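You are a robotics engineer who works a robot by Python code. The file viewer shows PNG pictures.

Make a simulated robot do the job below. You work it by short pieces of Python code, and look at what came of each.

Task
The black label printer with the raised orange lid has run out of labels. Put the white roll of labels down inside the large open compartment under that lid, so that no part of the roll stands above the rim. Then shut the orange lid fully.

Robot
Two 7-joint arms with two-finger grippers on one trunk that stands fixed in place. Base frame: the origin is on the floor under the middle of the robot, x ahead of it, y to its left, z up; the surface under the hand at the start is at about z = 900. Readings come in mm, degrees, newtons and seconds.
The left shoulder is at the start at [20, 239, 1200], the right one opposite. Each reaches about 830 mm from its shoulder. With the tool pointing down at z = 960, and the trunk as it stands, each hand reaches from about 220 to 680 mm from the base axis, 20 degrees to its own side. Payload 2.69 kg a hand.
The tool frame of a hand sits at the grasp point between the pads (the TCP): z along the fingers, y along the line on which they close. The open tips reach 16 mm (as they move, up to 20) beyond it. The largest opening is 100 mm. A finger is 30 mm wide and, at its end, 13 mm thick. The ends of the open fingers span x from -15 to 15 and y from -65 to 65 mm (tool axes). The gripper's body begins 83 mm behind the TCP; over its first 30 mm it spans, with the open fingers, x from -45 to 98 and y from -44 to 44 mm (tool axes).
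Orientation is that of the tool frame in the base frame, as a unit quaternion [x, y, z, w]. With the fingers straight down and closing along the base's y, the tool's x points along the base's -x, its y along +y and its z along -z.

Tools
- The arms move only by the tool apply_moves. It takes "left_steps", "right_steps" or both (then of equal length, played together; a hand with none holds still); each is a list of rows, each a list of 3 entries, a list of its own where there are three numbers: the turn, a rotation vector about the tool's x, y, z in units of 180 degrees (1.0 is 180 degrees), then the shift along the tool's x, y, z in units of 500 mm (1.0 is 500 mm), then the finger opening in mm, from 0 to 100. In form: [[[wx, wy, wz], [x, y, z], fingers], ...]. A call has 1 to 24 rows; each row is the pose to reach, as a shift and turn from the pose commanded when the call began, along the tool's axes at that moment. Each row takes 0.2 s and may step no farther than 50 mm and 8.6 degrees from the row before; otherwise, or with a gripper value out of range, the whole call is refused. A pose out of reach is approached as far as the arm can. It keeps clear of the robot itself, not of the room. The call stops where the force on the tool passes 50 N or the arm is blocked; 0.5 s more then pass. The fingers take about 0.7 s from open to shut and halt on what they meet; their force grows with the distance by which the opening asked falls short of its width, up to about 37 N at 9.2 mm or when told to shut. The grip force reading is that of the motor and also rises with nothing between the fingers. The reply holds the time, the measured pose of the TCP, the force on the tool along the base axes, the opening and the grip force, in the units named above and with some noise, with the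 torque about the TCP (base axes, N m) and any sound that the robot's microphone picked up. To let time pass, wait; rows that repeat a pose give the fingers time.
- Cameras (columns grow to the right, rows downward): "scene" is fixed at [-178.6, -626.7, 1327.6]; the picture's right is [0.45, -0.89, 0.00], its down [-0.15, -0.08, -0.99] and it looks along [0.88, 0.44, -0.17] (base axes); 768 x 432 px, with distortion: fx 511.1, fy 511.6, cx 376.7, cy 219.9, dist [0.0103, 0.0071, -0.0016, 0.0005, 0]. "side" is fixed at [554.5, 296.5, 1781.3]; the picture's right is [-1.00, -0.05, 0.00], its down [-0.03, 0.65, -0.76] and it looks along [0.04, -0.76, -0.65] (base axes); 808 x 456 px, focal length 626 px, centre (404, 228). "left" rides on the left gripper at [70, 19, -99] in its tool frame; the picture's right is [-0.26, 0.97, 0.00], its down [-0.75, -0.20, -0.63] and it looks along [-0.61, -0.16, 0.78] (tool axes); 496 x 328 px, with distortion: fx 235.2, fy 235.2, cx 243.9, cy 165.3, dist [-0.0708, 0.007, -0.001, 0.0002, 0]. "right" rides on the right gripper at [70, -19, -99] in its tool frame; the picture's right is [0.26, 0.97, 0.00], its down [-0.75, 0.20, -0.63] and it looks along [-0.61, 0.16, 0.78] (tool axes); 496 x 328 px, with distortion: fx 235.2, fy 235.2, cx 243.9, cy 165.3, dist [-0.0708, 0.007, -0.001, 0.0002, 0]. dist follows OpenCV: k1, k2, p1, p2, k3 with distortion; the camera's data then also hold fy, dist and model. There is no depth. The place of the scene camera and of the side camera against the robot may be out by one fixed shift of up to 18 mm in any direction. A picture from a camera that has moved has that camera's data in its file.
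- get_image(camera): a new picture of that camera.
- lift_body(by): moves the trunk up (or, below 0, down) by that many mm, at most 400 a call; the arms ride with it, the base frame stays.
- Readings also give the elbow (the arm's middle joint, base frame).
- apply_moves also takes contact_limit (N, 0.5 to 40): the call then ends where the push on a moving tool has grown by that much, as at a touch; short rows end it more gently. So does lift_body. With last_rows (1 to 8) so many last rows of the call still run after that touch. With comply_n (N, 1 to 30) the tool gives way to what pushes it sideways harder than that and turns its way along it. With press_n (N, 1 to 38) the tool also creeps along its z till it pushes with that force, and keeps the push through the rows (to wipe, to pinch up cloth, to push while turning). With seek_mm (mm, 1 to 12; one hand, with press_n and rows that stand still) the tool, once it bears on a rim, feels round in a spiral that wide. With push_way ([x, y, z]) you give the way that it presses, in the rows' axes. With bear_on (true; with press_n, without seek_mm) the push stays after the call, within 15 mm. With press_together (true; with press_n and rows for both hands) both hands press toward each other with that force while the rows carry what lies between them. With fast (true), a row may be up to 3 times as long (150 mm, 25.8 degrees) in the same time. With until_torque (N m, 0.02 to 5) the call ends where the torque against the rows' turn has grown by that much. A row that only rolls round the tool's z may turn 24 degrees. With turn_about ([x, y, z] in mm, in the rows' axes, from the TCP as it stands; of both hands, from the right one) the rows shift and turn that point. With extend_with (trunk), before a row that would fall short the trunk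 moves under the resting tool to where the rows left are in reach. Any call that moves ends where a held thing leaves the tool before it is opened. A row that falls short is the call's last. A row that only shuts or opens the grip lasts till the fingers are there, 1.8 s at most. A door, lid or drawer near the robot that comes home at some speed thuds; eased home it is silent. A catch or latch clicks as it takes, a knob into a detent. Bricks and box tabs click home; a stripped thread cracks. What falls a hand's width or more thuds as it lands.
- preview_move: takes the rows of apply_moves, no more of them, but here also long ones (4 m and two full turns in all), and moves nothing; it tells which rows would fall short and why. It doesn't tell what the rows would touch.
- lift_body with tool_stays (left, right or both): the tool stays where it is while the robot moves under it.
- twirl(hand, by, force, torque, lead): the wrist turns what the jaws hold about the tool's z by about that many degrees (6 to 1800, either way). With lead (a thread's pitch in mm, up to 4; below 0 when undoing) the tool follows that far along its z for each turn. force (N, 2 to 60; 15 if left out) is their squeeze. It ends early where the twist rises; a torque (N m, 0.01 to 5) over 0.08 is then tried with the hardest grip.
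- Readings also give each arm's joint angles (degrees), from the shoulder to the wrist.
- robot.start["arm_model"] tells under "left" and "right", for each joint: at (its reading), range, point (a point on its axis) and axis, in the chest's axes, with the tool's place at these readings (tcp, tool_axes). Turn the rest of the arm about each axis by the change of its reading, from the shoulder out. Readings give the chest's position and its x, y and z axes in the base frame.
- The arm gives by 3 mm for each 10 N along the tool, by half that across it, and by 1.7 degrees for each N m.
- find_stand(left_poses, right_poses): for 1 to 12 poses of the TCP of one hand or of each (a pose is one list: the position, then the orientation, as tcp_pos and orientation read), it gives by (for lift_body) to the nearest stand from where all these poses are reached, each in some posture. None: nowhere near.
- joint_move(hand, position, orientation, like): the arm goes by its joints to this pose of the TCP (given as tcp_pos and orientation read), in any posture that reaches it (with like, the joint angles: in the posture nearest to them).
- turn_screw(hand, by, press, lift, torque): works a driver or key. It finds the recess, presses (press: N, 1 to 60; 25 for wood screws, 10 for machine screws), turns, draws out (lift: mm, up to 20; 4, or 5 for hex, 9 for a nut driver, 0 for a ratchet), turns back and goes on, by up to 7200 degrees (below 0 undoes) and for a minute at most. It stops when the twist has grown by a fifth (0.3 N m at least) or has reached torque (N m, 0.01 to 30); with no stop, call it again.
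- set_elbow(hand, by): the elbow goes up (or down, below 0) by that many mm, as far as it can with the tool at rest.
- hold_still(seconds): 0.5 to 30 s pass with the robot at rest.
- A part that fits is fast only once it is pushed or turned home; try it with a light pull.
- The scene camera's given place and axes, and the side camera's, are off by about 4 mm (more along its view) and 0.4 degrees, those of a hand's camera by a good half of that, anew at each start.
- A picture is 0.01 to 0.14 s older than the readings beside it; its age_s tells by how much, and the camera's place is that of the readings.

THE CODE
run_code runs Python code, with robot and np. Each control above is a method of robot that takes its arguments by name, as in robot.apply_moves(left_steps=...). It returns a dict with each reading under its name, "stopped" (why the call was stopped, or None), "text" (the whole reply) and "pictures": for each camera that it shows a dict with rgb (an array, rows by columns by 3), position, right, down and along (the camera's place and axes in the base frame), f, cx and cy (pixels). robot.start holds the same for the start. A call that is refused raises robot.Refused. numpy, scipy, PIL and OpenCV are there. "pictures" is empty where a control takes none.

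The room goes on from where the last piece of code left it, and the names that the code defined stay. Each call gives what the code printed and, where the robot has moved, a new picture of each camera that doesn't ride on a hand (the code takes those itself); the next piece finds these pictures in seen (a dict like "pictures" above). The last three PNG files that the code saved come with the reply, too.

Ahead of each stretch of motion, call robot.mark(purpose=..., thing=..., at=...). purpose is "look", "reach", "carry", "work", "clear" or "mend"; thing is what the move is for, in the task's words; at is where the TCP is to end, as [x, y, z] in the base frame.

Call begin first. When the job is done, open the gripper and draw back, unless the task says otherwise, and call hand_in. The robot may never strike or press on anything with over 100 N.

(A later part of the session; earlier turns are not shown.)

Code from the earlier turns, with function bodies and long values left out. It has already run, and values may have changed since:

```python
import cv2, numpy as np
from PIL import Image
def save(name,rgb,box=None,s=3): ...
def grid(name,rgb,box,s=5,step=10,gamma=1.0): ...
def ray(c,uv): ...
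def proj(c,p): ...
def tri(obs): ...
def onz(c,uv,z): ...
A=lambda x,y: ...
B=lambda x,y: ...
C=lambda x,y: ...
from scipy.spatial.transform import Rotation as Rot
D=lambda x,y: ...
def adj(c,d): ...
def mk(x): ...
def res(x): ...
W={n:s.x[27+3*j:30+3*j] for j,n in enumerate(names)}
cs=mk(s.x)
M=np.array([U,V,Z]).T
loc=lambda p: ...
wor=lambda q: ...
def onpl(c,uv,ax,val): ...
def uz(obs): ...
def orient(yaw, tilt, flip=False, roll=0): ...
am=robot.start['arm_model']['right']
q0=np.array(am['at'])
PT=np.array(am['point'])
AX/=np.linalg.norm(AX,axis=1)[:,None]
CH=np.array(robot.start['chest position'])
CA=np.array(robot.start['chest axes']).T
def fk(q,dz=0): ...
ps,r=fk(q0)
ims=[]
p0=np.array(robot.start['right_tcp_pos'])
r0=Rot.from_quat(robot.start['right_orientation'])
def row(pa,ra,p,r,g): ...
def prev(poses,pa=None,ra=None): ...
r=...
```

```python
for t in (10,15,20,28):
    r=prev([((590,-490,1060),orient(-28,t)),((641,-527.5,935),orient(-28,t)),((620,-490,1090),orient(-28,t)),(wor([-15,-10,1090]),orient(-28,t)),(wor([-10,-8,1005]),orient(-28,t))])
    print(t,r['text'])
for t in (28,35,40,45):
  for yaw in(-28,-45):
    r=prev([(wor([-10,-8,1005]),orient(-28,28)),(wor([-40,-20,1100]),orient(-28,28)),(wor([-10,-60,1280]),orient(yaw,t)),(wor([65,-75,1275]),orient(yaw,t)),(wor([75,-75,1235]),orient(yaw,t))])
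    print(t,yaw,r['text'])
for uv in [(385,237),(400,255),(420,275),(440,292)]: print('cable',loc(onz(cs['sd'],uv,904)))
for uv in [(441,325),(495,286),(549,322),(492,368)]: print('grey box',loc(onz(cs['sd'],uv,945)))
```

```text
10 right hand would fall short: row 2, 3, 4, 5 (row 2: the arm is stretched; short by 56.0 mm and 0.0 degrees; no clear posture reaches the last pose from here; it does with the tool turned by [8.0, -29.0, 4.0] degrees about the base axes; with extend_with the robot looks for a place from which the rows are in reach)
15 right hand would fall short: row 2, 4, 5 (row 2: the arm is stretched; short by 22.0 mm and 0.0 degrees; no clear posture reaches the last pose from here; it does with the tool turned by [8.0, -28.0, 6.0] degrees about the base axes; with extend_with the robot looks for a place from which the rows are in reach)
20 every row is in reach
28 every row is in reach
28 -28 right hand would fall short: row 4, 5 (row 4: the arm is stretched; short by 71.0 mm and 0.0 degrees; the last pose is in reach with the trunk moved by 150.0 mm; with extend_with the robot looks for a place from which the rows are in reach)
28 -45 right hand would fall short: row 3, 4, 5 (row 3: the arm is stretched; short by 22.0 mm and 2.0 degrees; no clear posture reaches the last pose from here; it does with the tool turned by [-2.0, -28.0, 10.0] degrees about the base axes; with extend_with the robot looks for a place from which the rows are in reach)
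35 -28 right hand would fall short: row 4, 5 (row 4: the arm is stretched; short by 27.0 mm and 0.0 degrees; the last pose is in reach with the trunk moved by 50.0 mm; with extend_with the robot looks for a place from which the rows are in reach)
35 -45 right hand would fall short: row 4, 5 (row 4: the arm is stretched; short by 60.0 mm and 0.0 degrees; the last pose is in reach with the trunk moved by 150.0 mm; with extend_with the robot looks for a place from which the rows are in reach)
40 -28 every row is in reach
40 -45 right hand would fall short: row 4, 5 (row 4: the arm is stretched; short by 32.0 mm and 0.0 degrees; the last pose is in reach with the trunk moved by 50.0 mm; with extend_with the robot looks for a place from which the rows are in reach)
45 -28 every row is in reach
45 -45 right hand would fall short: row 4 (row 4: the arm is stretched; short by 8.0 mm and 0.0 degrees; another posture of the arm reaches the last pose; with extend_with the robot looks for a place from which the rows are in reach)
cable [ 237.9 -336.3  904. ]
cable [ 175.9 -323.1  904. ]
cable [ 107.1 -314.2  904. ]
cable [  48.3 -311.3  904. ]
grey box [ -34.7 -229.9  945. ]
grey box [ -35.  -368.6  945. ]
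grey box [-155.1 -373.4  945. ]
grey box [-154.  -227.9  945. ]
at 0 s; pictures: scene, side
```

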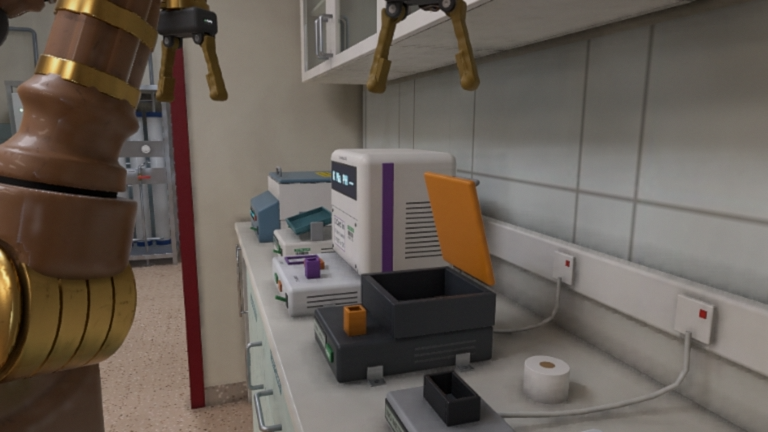

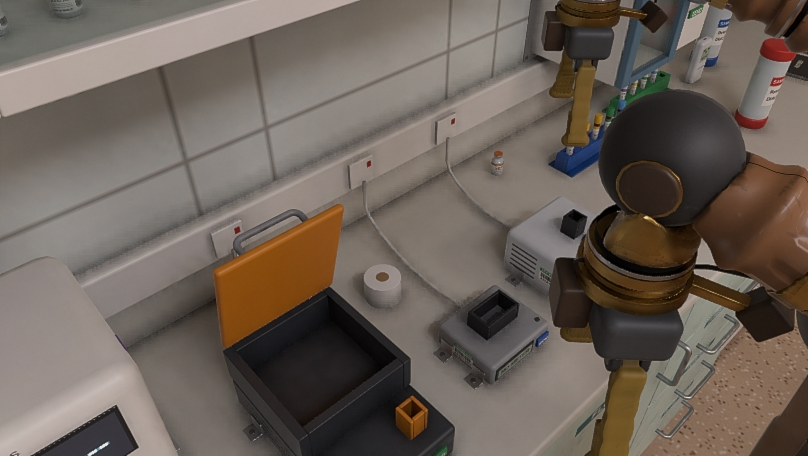

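```python
from scipy.interpolate import CubicSpline, PchipInterpolator
cmd=dict(p=p0.copy(),r=r0,g=100.)
def path(way,n=None,vmax=42,wmax=7,ease=True):
    ps=np.array([cmd['p']]+[np.array(w[0],float) for w in way])
    rv=np.array([np.zeros(3)]+[(cmd['r'].inv()*w[1]).as_rotvec() for w in way])
    gs=np.array([cmd['g']]+[w[2] for w in way])
    d=np.maximum(np.linalg.norm(np.diff(ps,axis=0),axis=1),np.degrees(np.linalg.norm(np.diff(rv,axis=0),axis=1))*5)
    s=np.r_[0,np.cumsum(d)]/d.sum()
    f=PchipInterpolator(s,np.c_[loc(ps),rv,gs])
    for k in ([n] if n else range(2,25)):
        t=np.arange(k+1)/k
        if ease: t=.3*t+.7*(1-np.cos(np.pi*t))/2
        X=f(t)
        if np.linalg.norm(np.diff(X[:,:3],axis=0),axis=1).max()<=vmax and np.degrees(np.linalg.norm(np.diff(X[:,3:6],axis=0),axis=1).max())<=wmax: break
    return [(wor(x[:3]),cmd['r']*Rot.from_rotvec(x[3:6]),float(np.clip(x[6],0,100))) for x in X[1:]]
def rows(pl): return [row(cmd['p'],cmd['r'],*w) for w in pl]
def go(pl,**kw):
    global last
    last=robot.apply_moves(right_steps=rows(pl),**kw)
    print(last['text'])
    if last['stopped']: cmd.update(p=np.array(last['right_tcp_pos']),r=Rot.from_quat(last['right_orientation']),g=pl[-1][2])
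    else: cmd.update(p=np.array(pl[-1][0]),r=pl[-1][1],g=pl[-1][2])
    print('local',loc(last['right_tcp_pos']),'aim',loc(pl[-1][0]),'ang err',np.degrees((pl[-1][1].inv()*Rot.from_quat(last['right_orientation'])).magnitude()))
    return last
RG_=orient(-28,28);G=np.array([640.9,-527.5,934.])
pre=G-RG_.apply([0,0,75])
pl=path([(pre,RG_,100)],vmax=46);print(len(pl))
robot.mark(purpose='reach',thing='white roll of labels',at=list(map(float,G)))
go(pl)
R1=robot.get_image(camera='right')['pictures']['right']
def circ(c,r,n=40): return np.array(c)+np.c_[r*np.cos(np.linspace(0,2*np.pi,n)),r*np.sin(np.linspace(0,2*np.pi,n)),np.zeros(n)]
def over(name,c,ps,s=2):
    im=cv2.resize(np.ascontiguousarray(c['rgb']),None,fx=s,fy=s,interpolation=cv2.INTER_CUBIC)
    for uv in np.atleast_2d(proj(c,ps)): cv2.circle(im,tuple(int(round(a)) for a in (uv+.5)*s-.5),1,(255,0,0),-1)
    Image.fromarray(im).save(name)
over('r.png',R1,np.r_[circ(W['roll'],34.5),circ([*W['roll'][:2],900],34.5),[W['roll']]])
```

```text
14
t: 4.2
left_tcp_pos: [433.3, 5.2, 1384.7]
left_orientation: [0.0, 1.0, 0.001, -0.001]
left_contact_force: [-0.6, -0.3, -1.1]
left_torque: [-0.04, -0.01, 0.02]
left_finger_gap: 100.2
left_grasp_force: 0.1
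left_joint angles: [154.2, -13.9, 30.1, 40.9, -2.4, -109.5, 32.0]
left_elbow: [178.5, 145.0, 1465.0]
right_tcp_pos: [608.4, -509.1, 1000.8]
right_orientation: [0.236, 0.941, -0.059, 0.234]
right_contact_force: [0.0, -0.4, 0.2]
right_torque: [0.01, 0.0, -0.01]
right_finger_gap: 100.1
right_grasp_force: 0.1
right_joint angles: [125.1, 16.1, -20.9, 73.0, 15.9, -22.7, -7.7]
right_elbow: [287.6, -335.4, 1354.2]
right joints allow a turn about the tool's z of: [200.0, -210.0]
trunk travel left (down, up): [-427.0, 263.0]
chest position: [20.3, -0.5, 1199.3]
chest axes: [[0.9999, 0.0, -0.0172], [0.0, 1.0, 0.0001], [0.0172, -0.0001, 0.9999]]
local [  83.8 -238.9 1000.8] aim [  86.1 -239.2 1000.2] ang err 0.18131010329209804
at 4 s; pictures: scene, side, r.png
```

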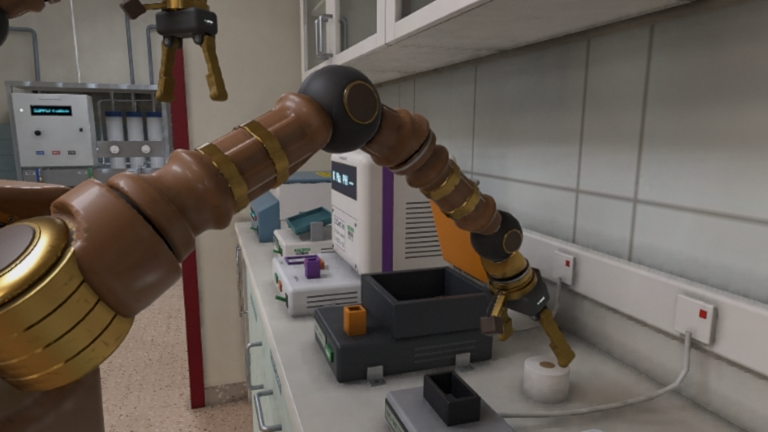

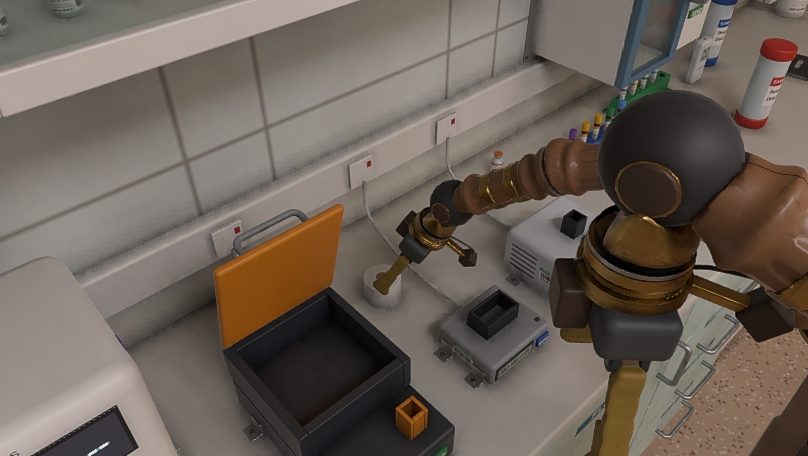

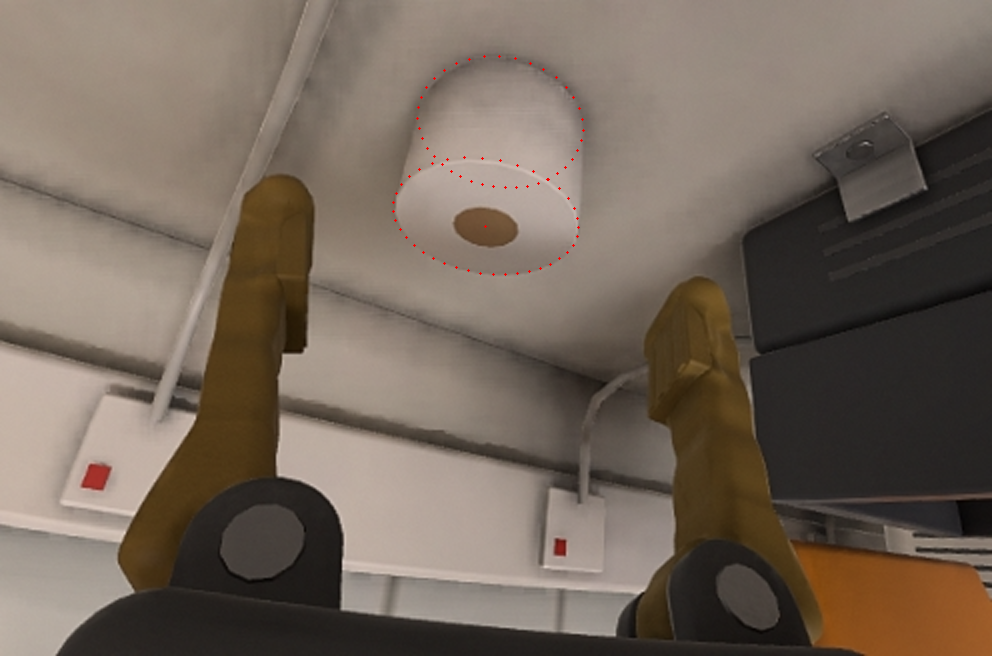

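```python
G=np.array([640.9,-527.5,932.])+3*np.array([np.cos(np.radians(-28)),np.sin(np.radians(-28)),0])
robot.mark(purpose='reach',thing='white roll of labels',at=list(map(float,G)))
pl=path([(G,RG_,100)],n=5)
pl+=[(G,RG_,55)]
go(pl)
R2=robot.get_image(camera='right')['pictures']['right']
over('r.png',R2,np.r_[circ(W['roll'],34.5),circ([*W['roll'][:2],900],34.5),[W['roll']]])
```

```text
t: 6.3
left_tcp_pos: [433.4, 5.2, 1384.7]
left_orientation: [0.0, 1.0, 0.001, -0.001]
left_contact_force: [0.1, -0.1, -0.7]
left_torque: [0.0, -0.01, 0.03]
left_finger_gap: 100.2
left_grasp_force: 0.1
left_joint angles: [154.2, -13.9, 30.1, 40.9, -2.4, -109.5, 32.0]
left_elbow: [178.5, 145.0, 1465.0]
right_tcp_pos: [642.3, -526.7, 932.4]
right_orientation: [0.235, 0.942, -0.059, 0.231]
right_contact_force: [0.0, 0.3, 0.4]
right_torque: [0.01, 0.01, -0.01]
right_finger_gap: 73.3
right_grasp_force: 36.8
right_joint angles: [109.2, 19.5, -17.4, 54.4, 16.8, -26.3, -6.5]
right_elbow: [314.5, -353.2, 1270.4]
right joints allow a turn about the tool's z of: [190.0, -200.0]
trunk travel left (down, up): [-427.0, 263.0]
chest position: [20.4, -0.5, 1199.3]
chest axes: [[0.9998, 0.0, -0.0174], [0.0, 1.0, 0.0001], [0.0174, -0.0001, 0.9998]]
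local [ 120.2 -227.3  932.4] aim [ 122.6 -228.   932. ] ang err 0.4356049042386428
at 6 s; pictures: scene, side, r.png
```

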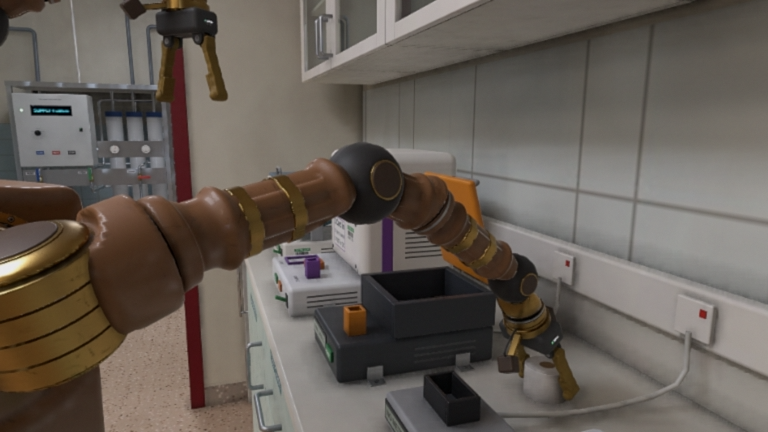

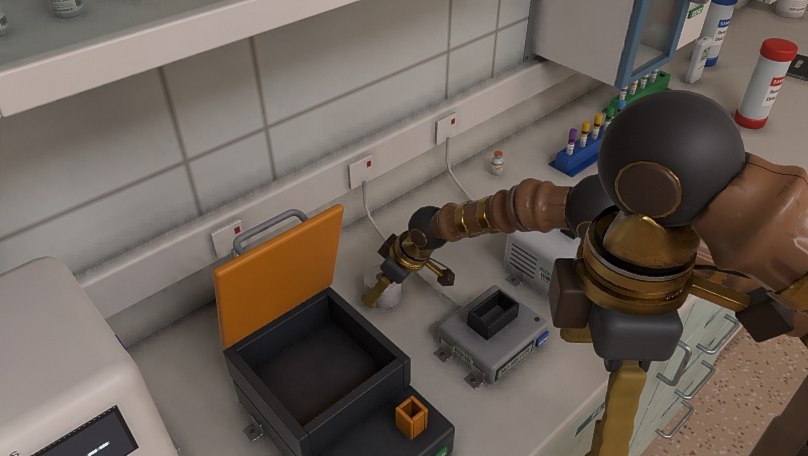

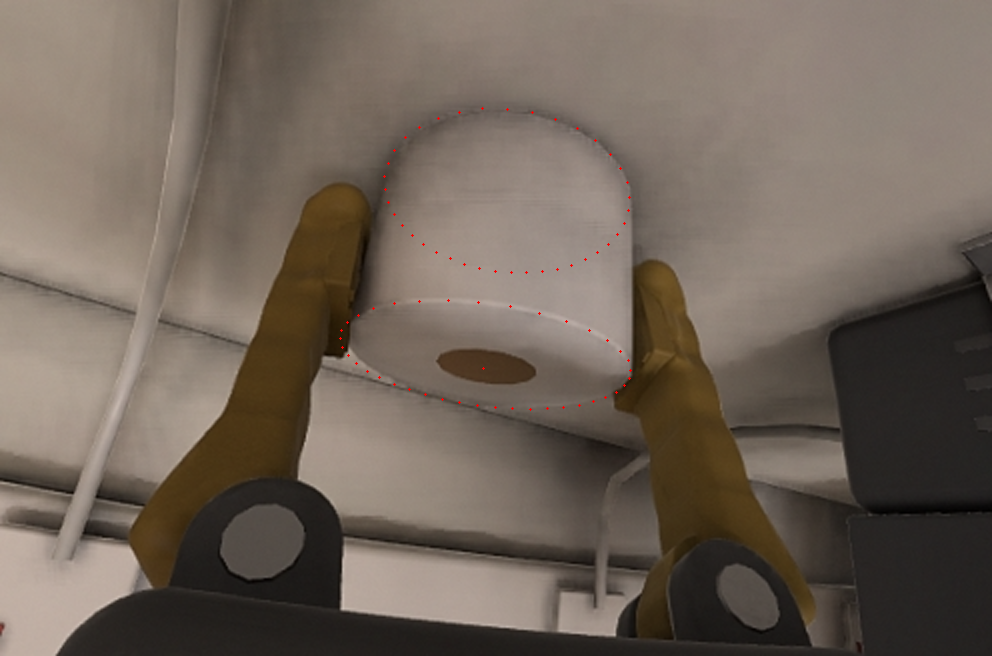

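```python
RP=orient(-34,28)
PL=wor([-8,0,1002])
robot.mark(purpose='carry',thing='white roll of labels',at=list(map(float,PL)))
pl=path([(wor([108,-226,985]),RG_,55),(wor([20,-175,1083]),orient(-30,28),55),(wor([-10,-85,1096]),orient(-32,28),55),(wor([-9,-18,1086]),RP,55),(wor([-8,0,1050]),RP,55)],vmax=38)
print(len(pl));print(np.array([loc(w[0]) for w in pl]))
pv=robot.preview_move(right_steps=rows(pl+[(PL,RP,55)]));print(pv['text'])
if 'every row' in pv['text']:
    go(pl)
    R3=robot.get_image(camera='right')['pictures']['right']
    T=np.array(last['right_tcp_pos'])
    def sq(h,z): return np.array([wor([a,b,z]) for t in np.linspace(-h,h,15) for a,b in((t,h),(t,-h),(h,t),(-h,t))])
    over('r.png',R3,np.r_[circ(T+[-1,0,16.4],34.5),circ(T+[-1,0,-32.4],34.5),sq(84,1030),sq(84,970)])
```

```text
16
[[ 120.7 -227.9  942.5]
 [ 117.1 -227.5  958.1]
 [ 111.  -226.5  977.4]
 [ 101.1 -224.3  998.5]
 [  83.7 -217.9 1023.4]
 [  60.7 -206.6 1049.2]
 [  36.7 -191.2 1071.2]
 [  18.4 -172.9 1083.8]
 [   3.7 -144.5 1090.6]
 [  -7.3 -109.1 1095. ]
 [ -10.   -76.6 1095.8]
 [  -9.6  -45.  1092.8]
 [  -9.1  -21.9 1087.5]
 [  -8.7   -9.9 1077.6]
 [  -8.3   -3.1 1061.9]
 [  -8.    -0.  1050. ]]
every row is in reach
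t: 10.0
left_tcp_pos: [433.6, 5.2, 1384.8]
left_orientation: [0.0, 1.0, 0.001, -0.001]
left_contact_force: [0.0, 0.3, -0.1]
left_torque: [0.02, -0.01, -0.01]
left_finger_gap: 100.2
left_grasp_force: 0.0
left_joint angles: [154.2, -13.9, 30.0, 40.8, -2.4, -109.6, 32.0]
left_elbow: [178.5, 145.0, 1465.0]
right_tcp_pos: [712.1, -275.2, 1049.4]
right_orientation: [0.284, 0.928, -0.071, 0.23]
right_contact_force: [0.1, -0.1, -2.3]
right_torque: [0.03, 0.03, -0.01]
right_finger_gap: 73.3
right_grasp_force: 36.8
right_joint angles: [113.5, -13.3, -29.4, 46.7, 19.6, -47.4, 29.8]
right_elbow: [321.2, -179.7, 1300.8]
right joints allow a turn about the tool's z of: [140.0, -220.0]
trunk travel left (down, up): [-427.0, 263.0]
chest position: [20.6, -0.5, 1199.0]
chest axes: [[0.9998, 0.0001, -0.0175], [-0.0001, 1.0, 0.0001], [0.0175, -0.0001, 0.9998]]
local [  -8.9   -0.4 1049.4] aim [  -8.   -0. 1050.] ang err 0.16182035251216573
at 10 s; pictures: scene, side, r.png
```

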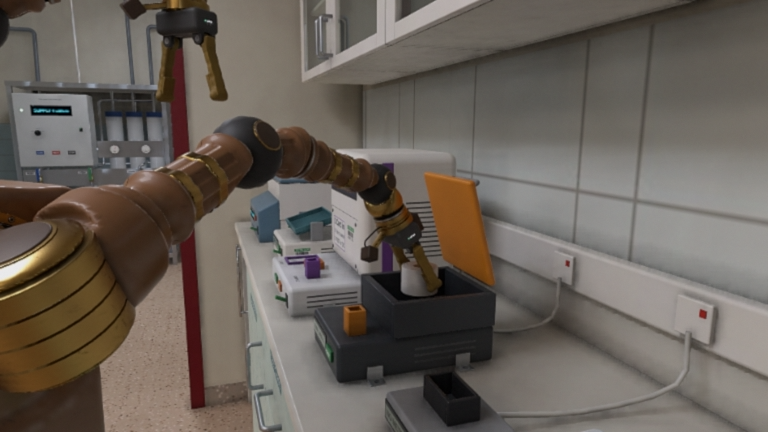

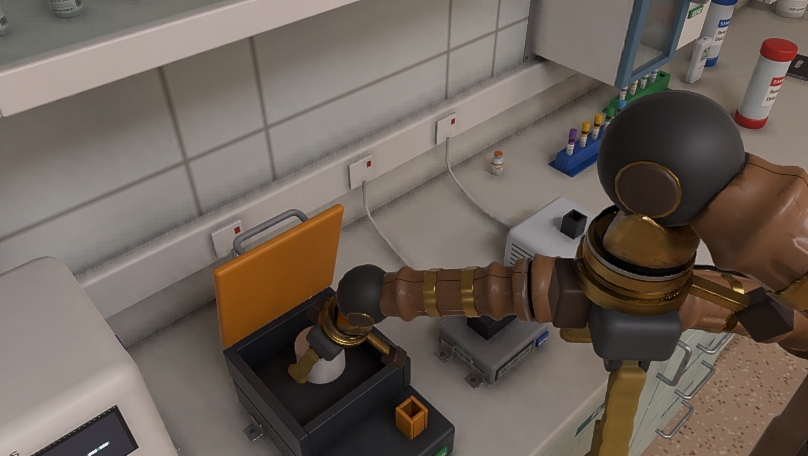

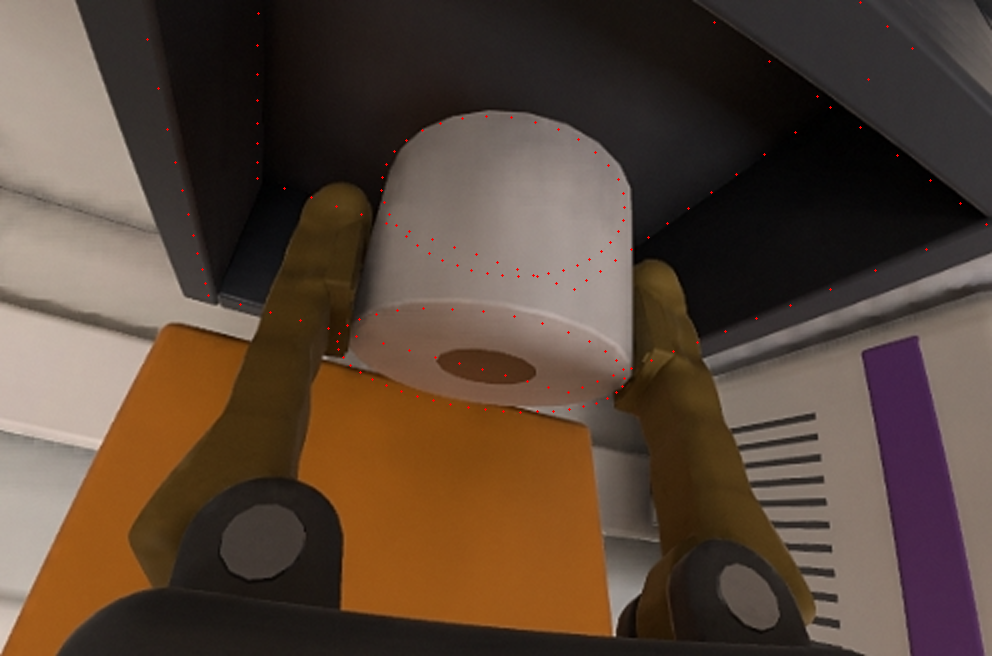

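```python
pl=[(wor([-8,0,z]),RP,55) for z in (1040,1030,1020,1012,1007,1004,1002,1000,998,996)]
go(pl,contact_limit=3)
R4=robot.get_image(camera='right')['pictures']['right']
T=np.array(last['right_tcp_pos'])
over('r.png',R4,np.r_[sq(84,1030),sq(84,970)])
```

```text
t: 13.1
left_tcp_pos: [433.3, 5.3, 1384.8]
left_orientation: [0.0, 1.0, 0.001, -0.001]
left_contact_force: [1.0, -0.1, -0.4]
left_torque: [0.01, -0.04, -0.01]
left_finger_gap: 100.2
left_grasp_force: 0.1
left_joint angles: [154.2, -13.9, 30.0, 40.8, -2.4, -109.6, 32.0]
left_elbow: [178.5, 145.0, 1465.0]
right_tcp_pos: [711.3, -274.5, 1001.2]
right_orientation: [0.284, 0.928, -0.071, 0.23]
right_contact_force: [0.7, -0.2, 0.9]
right_torque: [-0.01, 0.03, -0.01]
right_finger_gap: 73.3
right_grasp_force: 36.6
right_joint angles: [109.1, -13.2, -29.1, 47.0, 19.3, -42.9, 31.0]
right_elbow: [329.2, -177.3, 1279.5]
right joints allow a turn about the tool's z of: [140.0, -220.0]
trunk travel left (down, up): [-426.0, 264.0]
chest position: [20.4, -0.4, 1199.0]
chest axes: [[0.9998, 0.0, -0.0173], [0.0, 1.0, 0.0], [0.0173, 0.0, 0.9998]]
stopped in row 9 (right hand): the force on the tool changed by as much as was asked; the commanded pose now lies on the row's line, as far along as the tool got
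local [ -10.    -0.5 1001.2] aim [ -8.  -0. 996.] ang err 0.1618203525121622
at 13 s; pictures: scene, side, r.png
```

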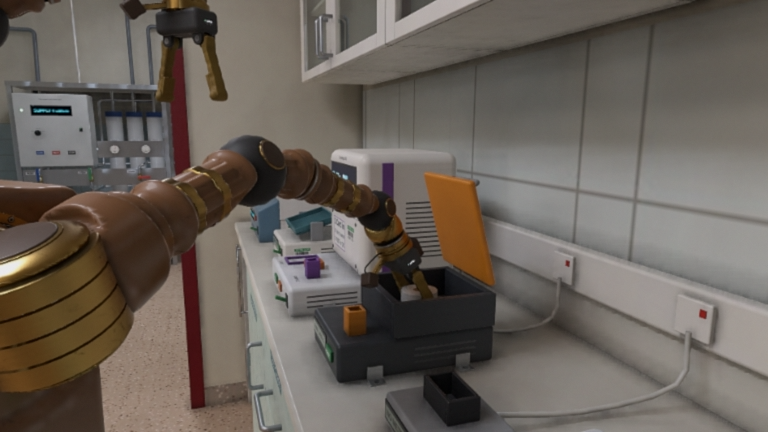

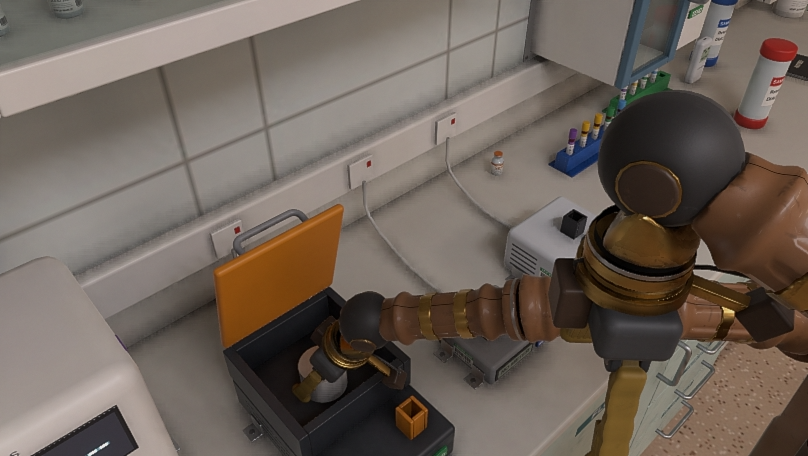

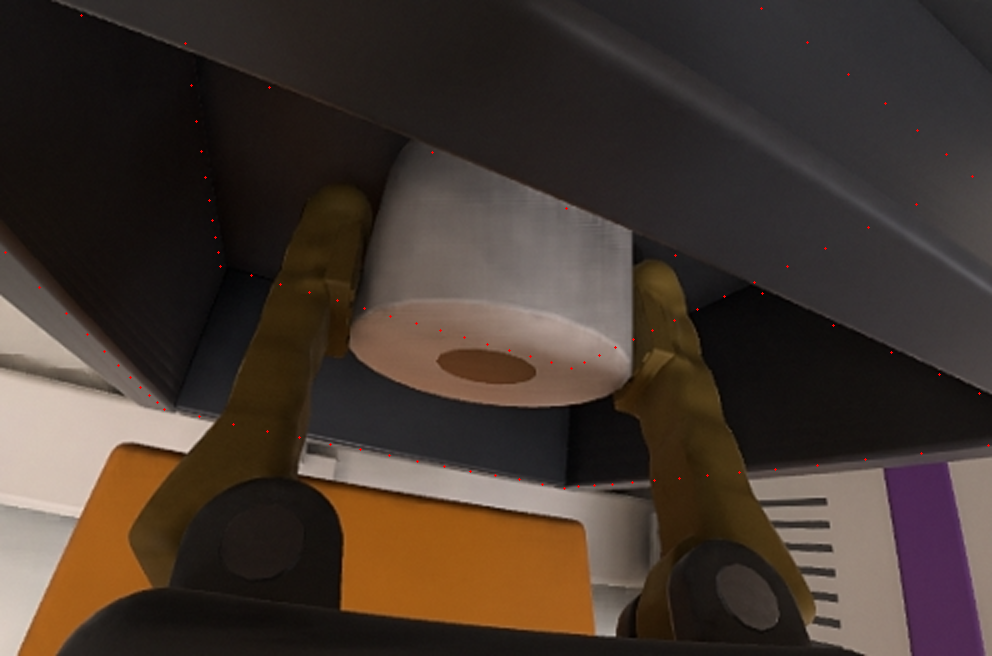

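```python
H=lambda x,y:(x/2-.25,y/2-.25)
print('lid low edge',uz([(R4,H(135,445)),(R4,H(570,519)),(R3,H(180,325)),(R3,H(575,422)),(cs['sd'],B(300,487))]), onpl(R4,H(120,443),1,-98),onpl(R4,H(584,521),1,98),onpl(R3,H(164,321),1,-98),onpl(R3,H(590,425),1,98))
rc=cmd['r'];pc=cmd['p'].copy()
RH=orient(-29,44)
HK=wor([71,-74,1245])
a=[(pc,rc,92)]
save_cmd=dict(cmd);cmd['g']=92
pl=path([(wor([-16,-2,1055]),rc,92),(wor([-26,-30,1160]),orient(-32,35),30),(wor([-8,-62,1258]),orient(-30,42),0),(wor([36,-78,1277]),RH,0),(HK,RH,0)],vmax=38)
cmd.update(save_cmd)
print(np.array([np.r_[loc(w[0]),w[2]] for w in pl]))
pv=robot.preview_move(right_steps=rows(a+pl));print(pv['text'])
if 'every row' in pv['text']:
    robot.mark(purpose='clear',thing='white roll of labels',at=list(map(float,pc)))
    go(a)
    robot.mark(purpose='reach',thing='orange lid',at=list(map(float,HK)))
    go(pl)
    R5=robot.get_image(camera='right')['pictures']['right']
    over('r.png',R5,np.array([wor([43,v,1238]) for v in np.linspace(-98,98,15)]))
```

```text
lid low edge [  90.7 1043.1] [ 101.5  -98.  1043.4] [  86.4   98.  1043.4] [  94.   -98.  1041.8] [  83.9   98.  1044.2]
[[ -11.2   -0.6 1011.3   92. ]
 [ -12.9   -0.9 1026.9   92. ]
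 [ -15.2   -1.7 1047.4   92. ]
 [ -17.9   -3.8 1072.1   88.6]
 [ -21.5  -10.4 1100.2   72.1]
 [ -24.7  -20.4 1130.7   48.1]
 [ -26.   -30.8 1162.6   29. ]
 [ -23.5  -40.8 1198.2   15.6]
 [ -17.4  -51.2 1232.5    4.7]
 [  -8.8  -61.2 1256.6    0. ]
 [  12.2  -72.4 1271.2    0. ]
 [  36.9  -78.  1277.     0. ]
 [  52.8  -77.6 1269.4    0. ]
 [  64.1  -76.  1256.1    0. ]
 [  71.   -74.  1245.     0. ]]
every row is in reach
t: 13.7
left_tcp_pos: [433.4, 5.2, 1384.8]
left_orientation: [0.0, 1.0, 0.001, -0.001]
left_contact_force: [1.0, 0.4, -1.4]
left_mean force: [0.39, -0.11, 0.03]
left_torque: [0.0, 0.03, 0.01]
left_finger_gap: 100.2
left_grasp_force: 0.0
left_joint angles: [154.2, -13.9, 30.0, 40.8, -2.4, -109.6, 32.0]
left_elbow: [178.5, 145.0, 1465.0]
right_tcp_pos: [713.1, -276.2, 1002.2]
right_orientation: [0.285, 0.928, -0.071, 0.229]
right_contact_force: [-1.3, 0.0, -0.2]
right_mean force: [-0.32, 0.11, 0.26]
right_torque: [0.01, -0.03, 0.01]
right_finger_gap: 91.8
right_grasp_force: 0.0
right_joint angles: [108.8, -13.1, -29.2, 46.3, 19.2, -43.4, 31.2]
right_elbow: [327.6, -181.1, 1280.3]
right joints allow a turn about the tool's z of: [140.0, -220.0]
trunk travel left (down, up): [-426.0, 264.0]
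chest position: [20.4, -0.4, 1199.0]
chest axes: [[0.9998, 0.0, -0.0174], [0.0, 1.0, 0.0], [0.0174, 0.0, 0.9998]]
local [  -7.5   -0.4 1002.2] aim [ -10.    -0.5 1001.2] ang err 0.16194760870287386
t: 17.3
left_tcp_pos: [433.3, 5.3, 1385.0]
left_orientation: [0.0, 1.0, 0.001, -0.001]
left_contact_force: [0.2, 0.4, 0.1]
left_torque: [0.02, -0.02, 0.01]
left_finger_gap: 100.2
left_grasp_force: 0.1
left_joint angles: [154.1, -14.0, 30.0, 40.5, -2.4, -109.8, 32.0]
left_elbow: [177.5, 147.1, 1464.2]
right_tcp_pos: [714.2, -385.7, 1246.6]
right_orientation: [0.232, 0.898, -0.095, 0.362]
right_contact_force: [-0.4, 0.3, 0.0]
right_torque: [0.02, 0.03, -0.01]
right_finger_gap: 0.0
right_grasp_force: 33.4
right_joint angles: [131.5, -3.2, -27.2, 49.0, 11.0, -43.1, 16.3]
right_elbow: [277.2, -230.2, 1393.8]
right joints allow a turn about the tool's z of: [160.0, -210.0]
trunk travel left (down, up): [-426.0, 264.0]
chest position: [20.9, -0.2, 1199.0]
chest axes: [[0.9999, 0.0, -0.0172], [0.0, 1.0, 0.0], [0.0172, 0.0, 0.9999]]
local [  70.9  -76.9 1246.6] aim [  71.  -74. 1245.] ang err 0.16330447367987883
at 17 s; pictures: scene, side, r.png
```

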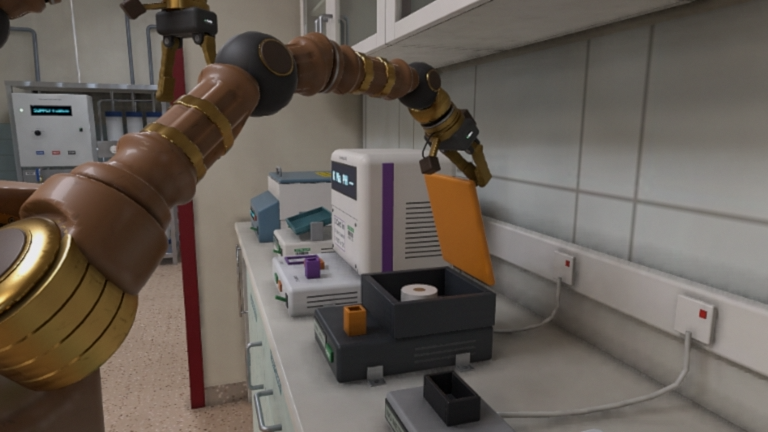

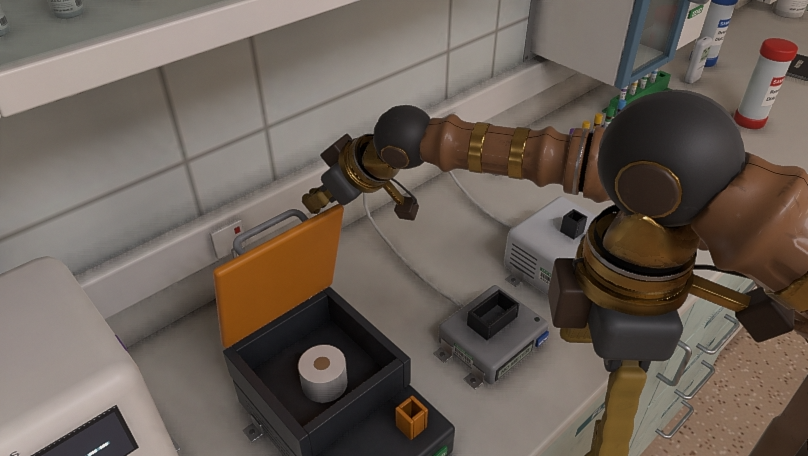

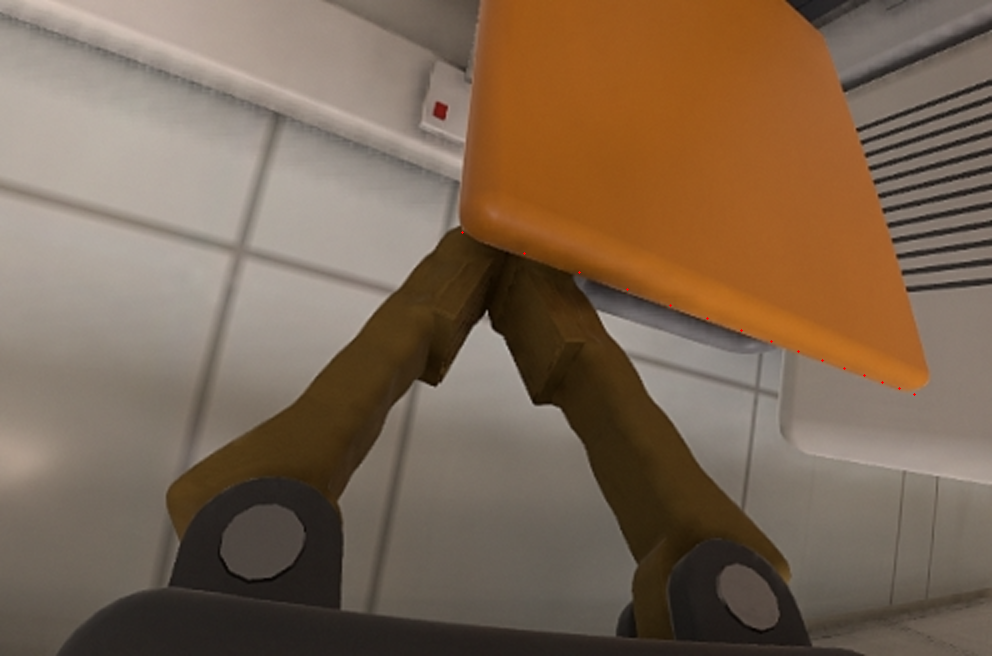

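```python
print('roll top',loc(tri([(cs['sc'],(419,288.7)),(cs['sd'],(321.5,363.3))])[0]))
HG=np.array([98.,1043.])
def lidpose(a):
    t=np.interp(a,[0,76],[32,44]);yaw=np.interp(a,[0,76],[-36,-29]);r=orient(yaw,t)
    d=np.array([-np.cos(np.radians(a)),np.sin(np.radians(a))])
    if a>90-t: e=HG+201*d;tp=[15,0,-10]
    else: e=HG+174*d;tp=[15,0,17]
    q=np.array([e[0],0,e[1]])-r.apply(tp)@M;q[1]=-76
    return (wor(q),r,0.)
print(np.array([np.r_[a,loc(lidpose(a)[0])] for a in (76,70,60,52,48,40,20,5,0)]))
robot.mark(purpose='work',thing='orange lid',at=list(map(float,lidpose(0)[0])))
go([lidpose(a) for a in (75,73,71,69,67)],contact_limit=15)
R6=robot.get_image(camera='right')['pictures']['right']
def lidline(a,r=201,off=-6): 
    a=np.radians(a);return np.array([wor([HG[0]-r*np.cos(a)+off*np.sin(a),v,HG[1]+r*np.sin(a)+off*np.cos(a)]) for v in np.linspace(-98,98,15)])
over('r.png',R6,lidline(67))
```

```text
roll top [ -10.8   -0.9 1019.2]
[[  76.    66.4  -76.  1241.3]
 [  70.    46.4  -76.  1234.8]
 [  60.    14.8  -76.  1219.5]
 [  52.    -8.4  -76.  1203.4]
 [  48.   -17.7  -76.  1195. ]
 [  40.   -34.1  -76.  1177.5]
 [  20.   -63.1  -76.  1125. ]
 [   5.   -72.   -76.  1080.6]
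 [   0.   -72.3  -76.  1065.4]]
t: 19.3
left_tcp_pos: [433.5, 5.2, 1384.8]
left_orientation: [0.0, 1.0, 0.001, -0.001]
left_contact_force: [0.9, 0.3, -0.3]
left_torque: [-0.01, -0.01, -0.02]
left_finger_gap: 100.2
left_grasp_force: 0.1
left_joint angles: [154.1, -14.0, 30.0, 40.4, -2.4, -109.8, 32.0]
left_elbow: [177.5, 147.1, 1464.2]
right_tcp_pos: [689.1, -362.4, 1233.0]
right_orientation: [0.238, 0.901, -0.094, 0.351]
right_contact_force: [0.0, -0.8, 0.7]
right_torque: [-0.03, 0.0, -0.01]
right_finger_gap: 0.0
right_grasp_force: 33.1
right_joint angles: [136.9, -7.9, -26.1, 62.2, 11.7, -37.9, 17.2]
right_elbow: [259.5, -207.9, 1414.9]
right joints allow a turn about the tool's z of: [140.0, -220.0]
trunk travel left (down, up): [-426.0, 264.0]
chest position: [21.0, -0.2, 1199.0]
chest axes: [[0.9998, 0.0, -0.0174], [0.0, 1.0, 0.0], [0.0174, 0.0, 0.9998]]
local [  36.7  -78.3 1233. ] aim [  36.6  -76.  1230.8] ang err 0.2278757322960306
at 19 s; pictures: scene, side, r.png
```

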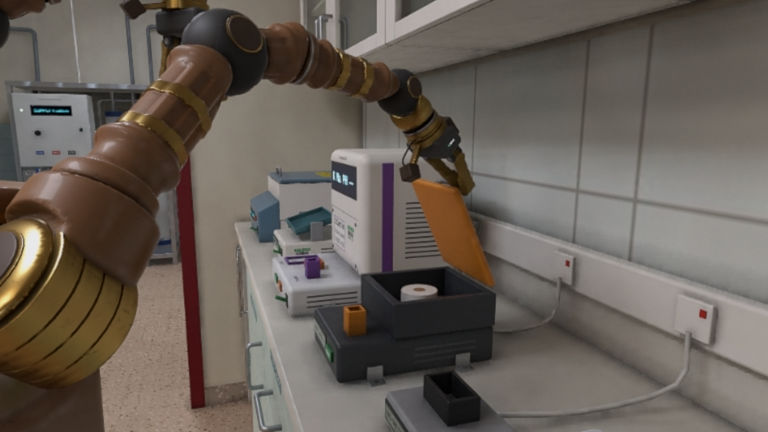

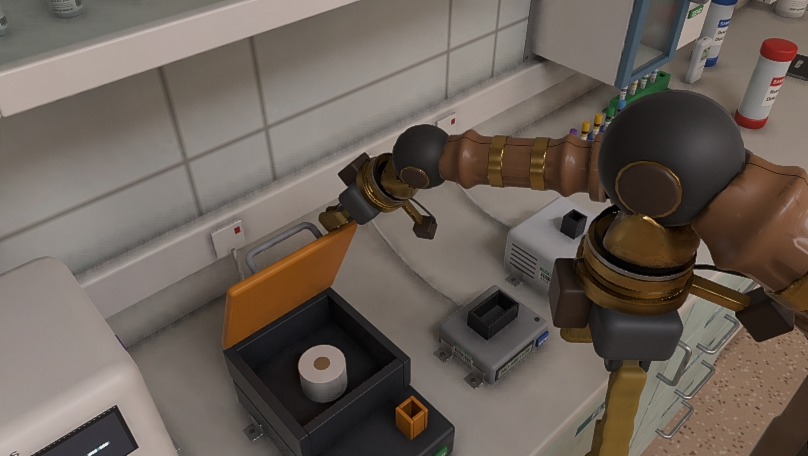

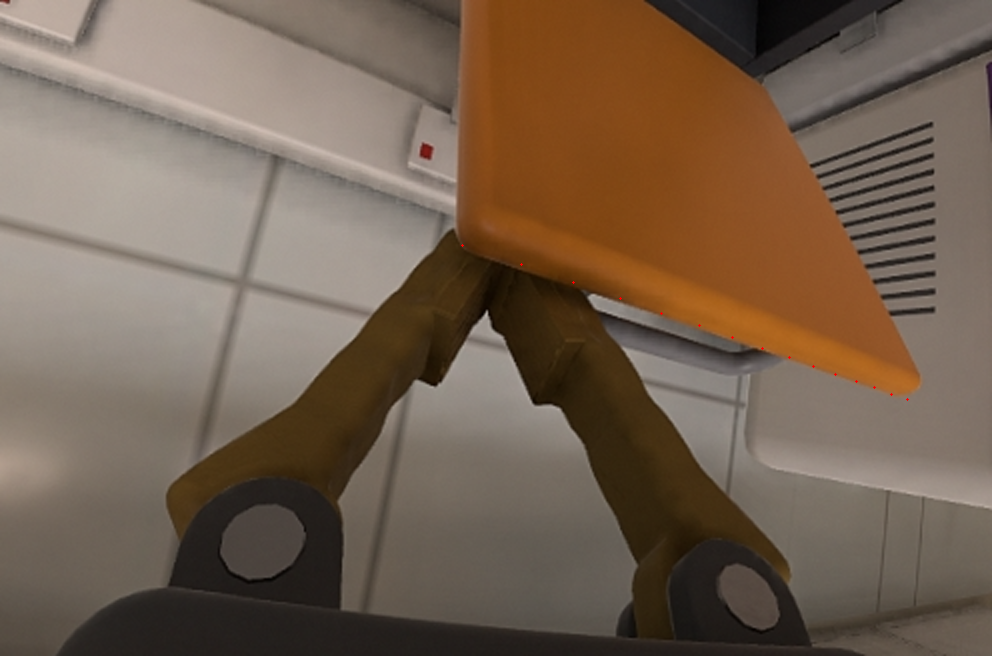

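```python
pl=[lidpose(a) for a in (64,59,53,47,41,35,29,23,17,12,8,6)]
pv=robot.preview_move(right_steps=rows(pl));print(pv['text'])
if 'every row' in pv['text']:
    go(pl)
    R7=robot.get_image(camera='right')['pictures']['right']
    over('r.png',R7,np.r_[lidline(6),sq(98,1030)])
```

```text
every row is in reach
t: 22.2
left_tcp_pos: [433.4, 5.2, 1384.7]
left_orientation: [0.0, 1.0, 0.001, -0.001]
left_contact_force: [0.3, -0.5, 0.0]
left_torque: [0.0, 0.02, 0.01]
left_finger_gap: 100.2
left_grasp_force: 0.1
left_joint angles: [154.2, -13.9, 30.1, 41.0, -2.4, -109.4, 32.0]
left_elbow: [180.5, 146.8, 1471.5]
right_tcp_pos: [614.5, -285.9, 1083.2]
right_orientation: [0.293, 0.912, -0.089, 0.273]
right_contact_force: [-0.1, 0.5, -0.5]
right_torque: [0.01, -0.03, 0.03]
right_finger_gap: 0.0
right_grasp_force: 33.5
right_joint angles: [137.8, -17.1, -16.2, 88.4, 5.8, -24.4, 35.8]
right_elbow: [249.9, -152.4, 1412.6]
right joints allow a turn about the tool's z of: [0.0, -250.0]
trunk travel left (down, up): [-426.0, 264.0]
chest position: [20.7, -1.1, 1198.9]
chest axes: [[0.9999, 0.0, -0.0173], [0.0, 1.0, 0.0], [0.0173, 0.0, 0.9999]]
local [ -70.2  -77.2 1083.2] aim [ -71.8  -76.  1083.6] ang err 0.49504412338825
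at 22 s; pictures: scene, side, r.png
```

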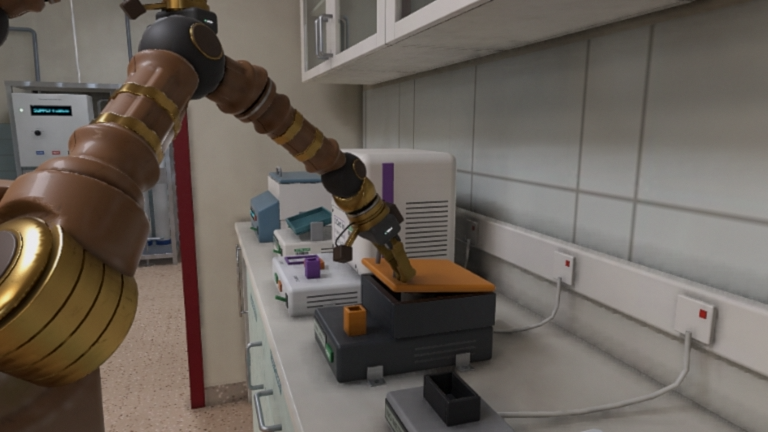

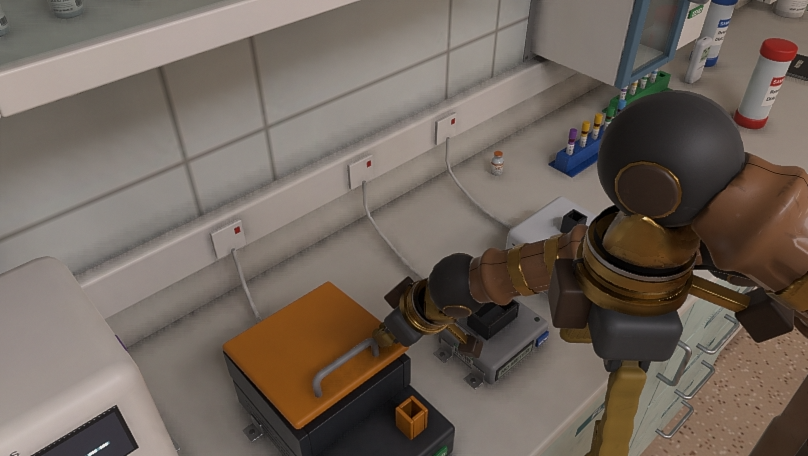

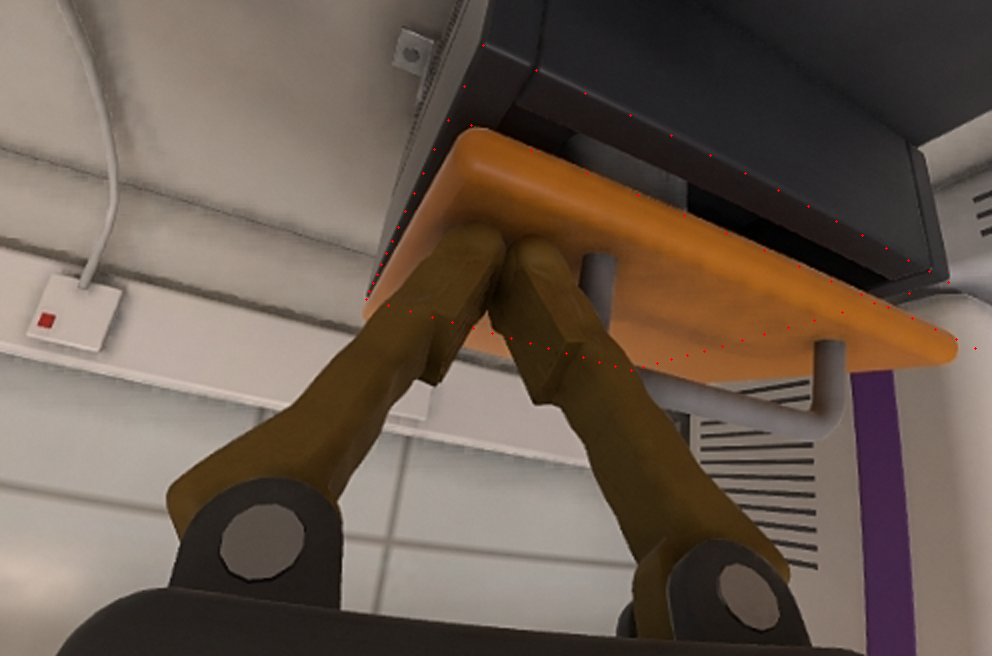

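```python
rl=cmd['r']
pl=[(wor([-72.5,-76,z]),rl,0.) for z in (1079,1074,1070,1067,1065,1063,1061,1059,1057,1055)]
go(pl,contact_limit=10)
R8=robot.get_image(camera='right')['pictures']['right']
save('r.png',(255*(R8['rgb']/255.)**.7),s=2)
```

```text
t: 24.5
left_tcp_pos: [433.2, 5.5, 1384.8]
left_orientation: [0.0, 1.0, 0.001, -0.001]
left_contact_force: [0.0, -0.2, 0.5]
left_torque: [-0.03, -0.02, 0.0]
left_finger_gap: 100.2
left_grasp_force: 0.1
left_joint angles: [154.1, -13.9, 30.0, 40.6, -2.4, -109.7, 32.0]
left_elbow: [178.0, 145.5, 1467.3]
right_tcp_pos: [614.6, -284.6, 1067.2]
right_orientation: [0.291, 0.912, -0.088, 0.276]
right_contact_force: [0.4, 0.1, 2.8]
right_torque: [0.02, -0.02, -0.01]
right_finger_gap: 0.0
right_grasp_force: 31.7
right_joint angles: [136.5, -16.7, -15.0, 89.3, 2.1, -21.7, 39.7]
right_elbow: [254.8, -154.7, 1405.8]
right joints allow a turn about the tool's z of: [0.0, -260.0]
trunk travel left (down, up): [-426.0, 264.0]
chest position: [21.0, 0.4, 1198.7]
chest axes: [[0.9999, 0.0, -0.0171], [0.0, 1.0, -0.0001], [0.0171, 0.0001, 0.9999]]
heard: thud
stopped in row 9 (right hand): the force on the tool changed by as much as was asked; the commanded pose now lies on the row's line, as far along as the tool got
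local [ -71.   -76.2 1067.2] aim [ -72.5  -76.  1055. ] ang err 0.7275615259525211
at 24 s; pictures: scene, side, r.png
```

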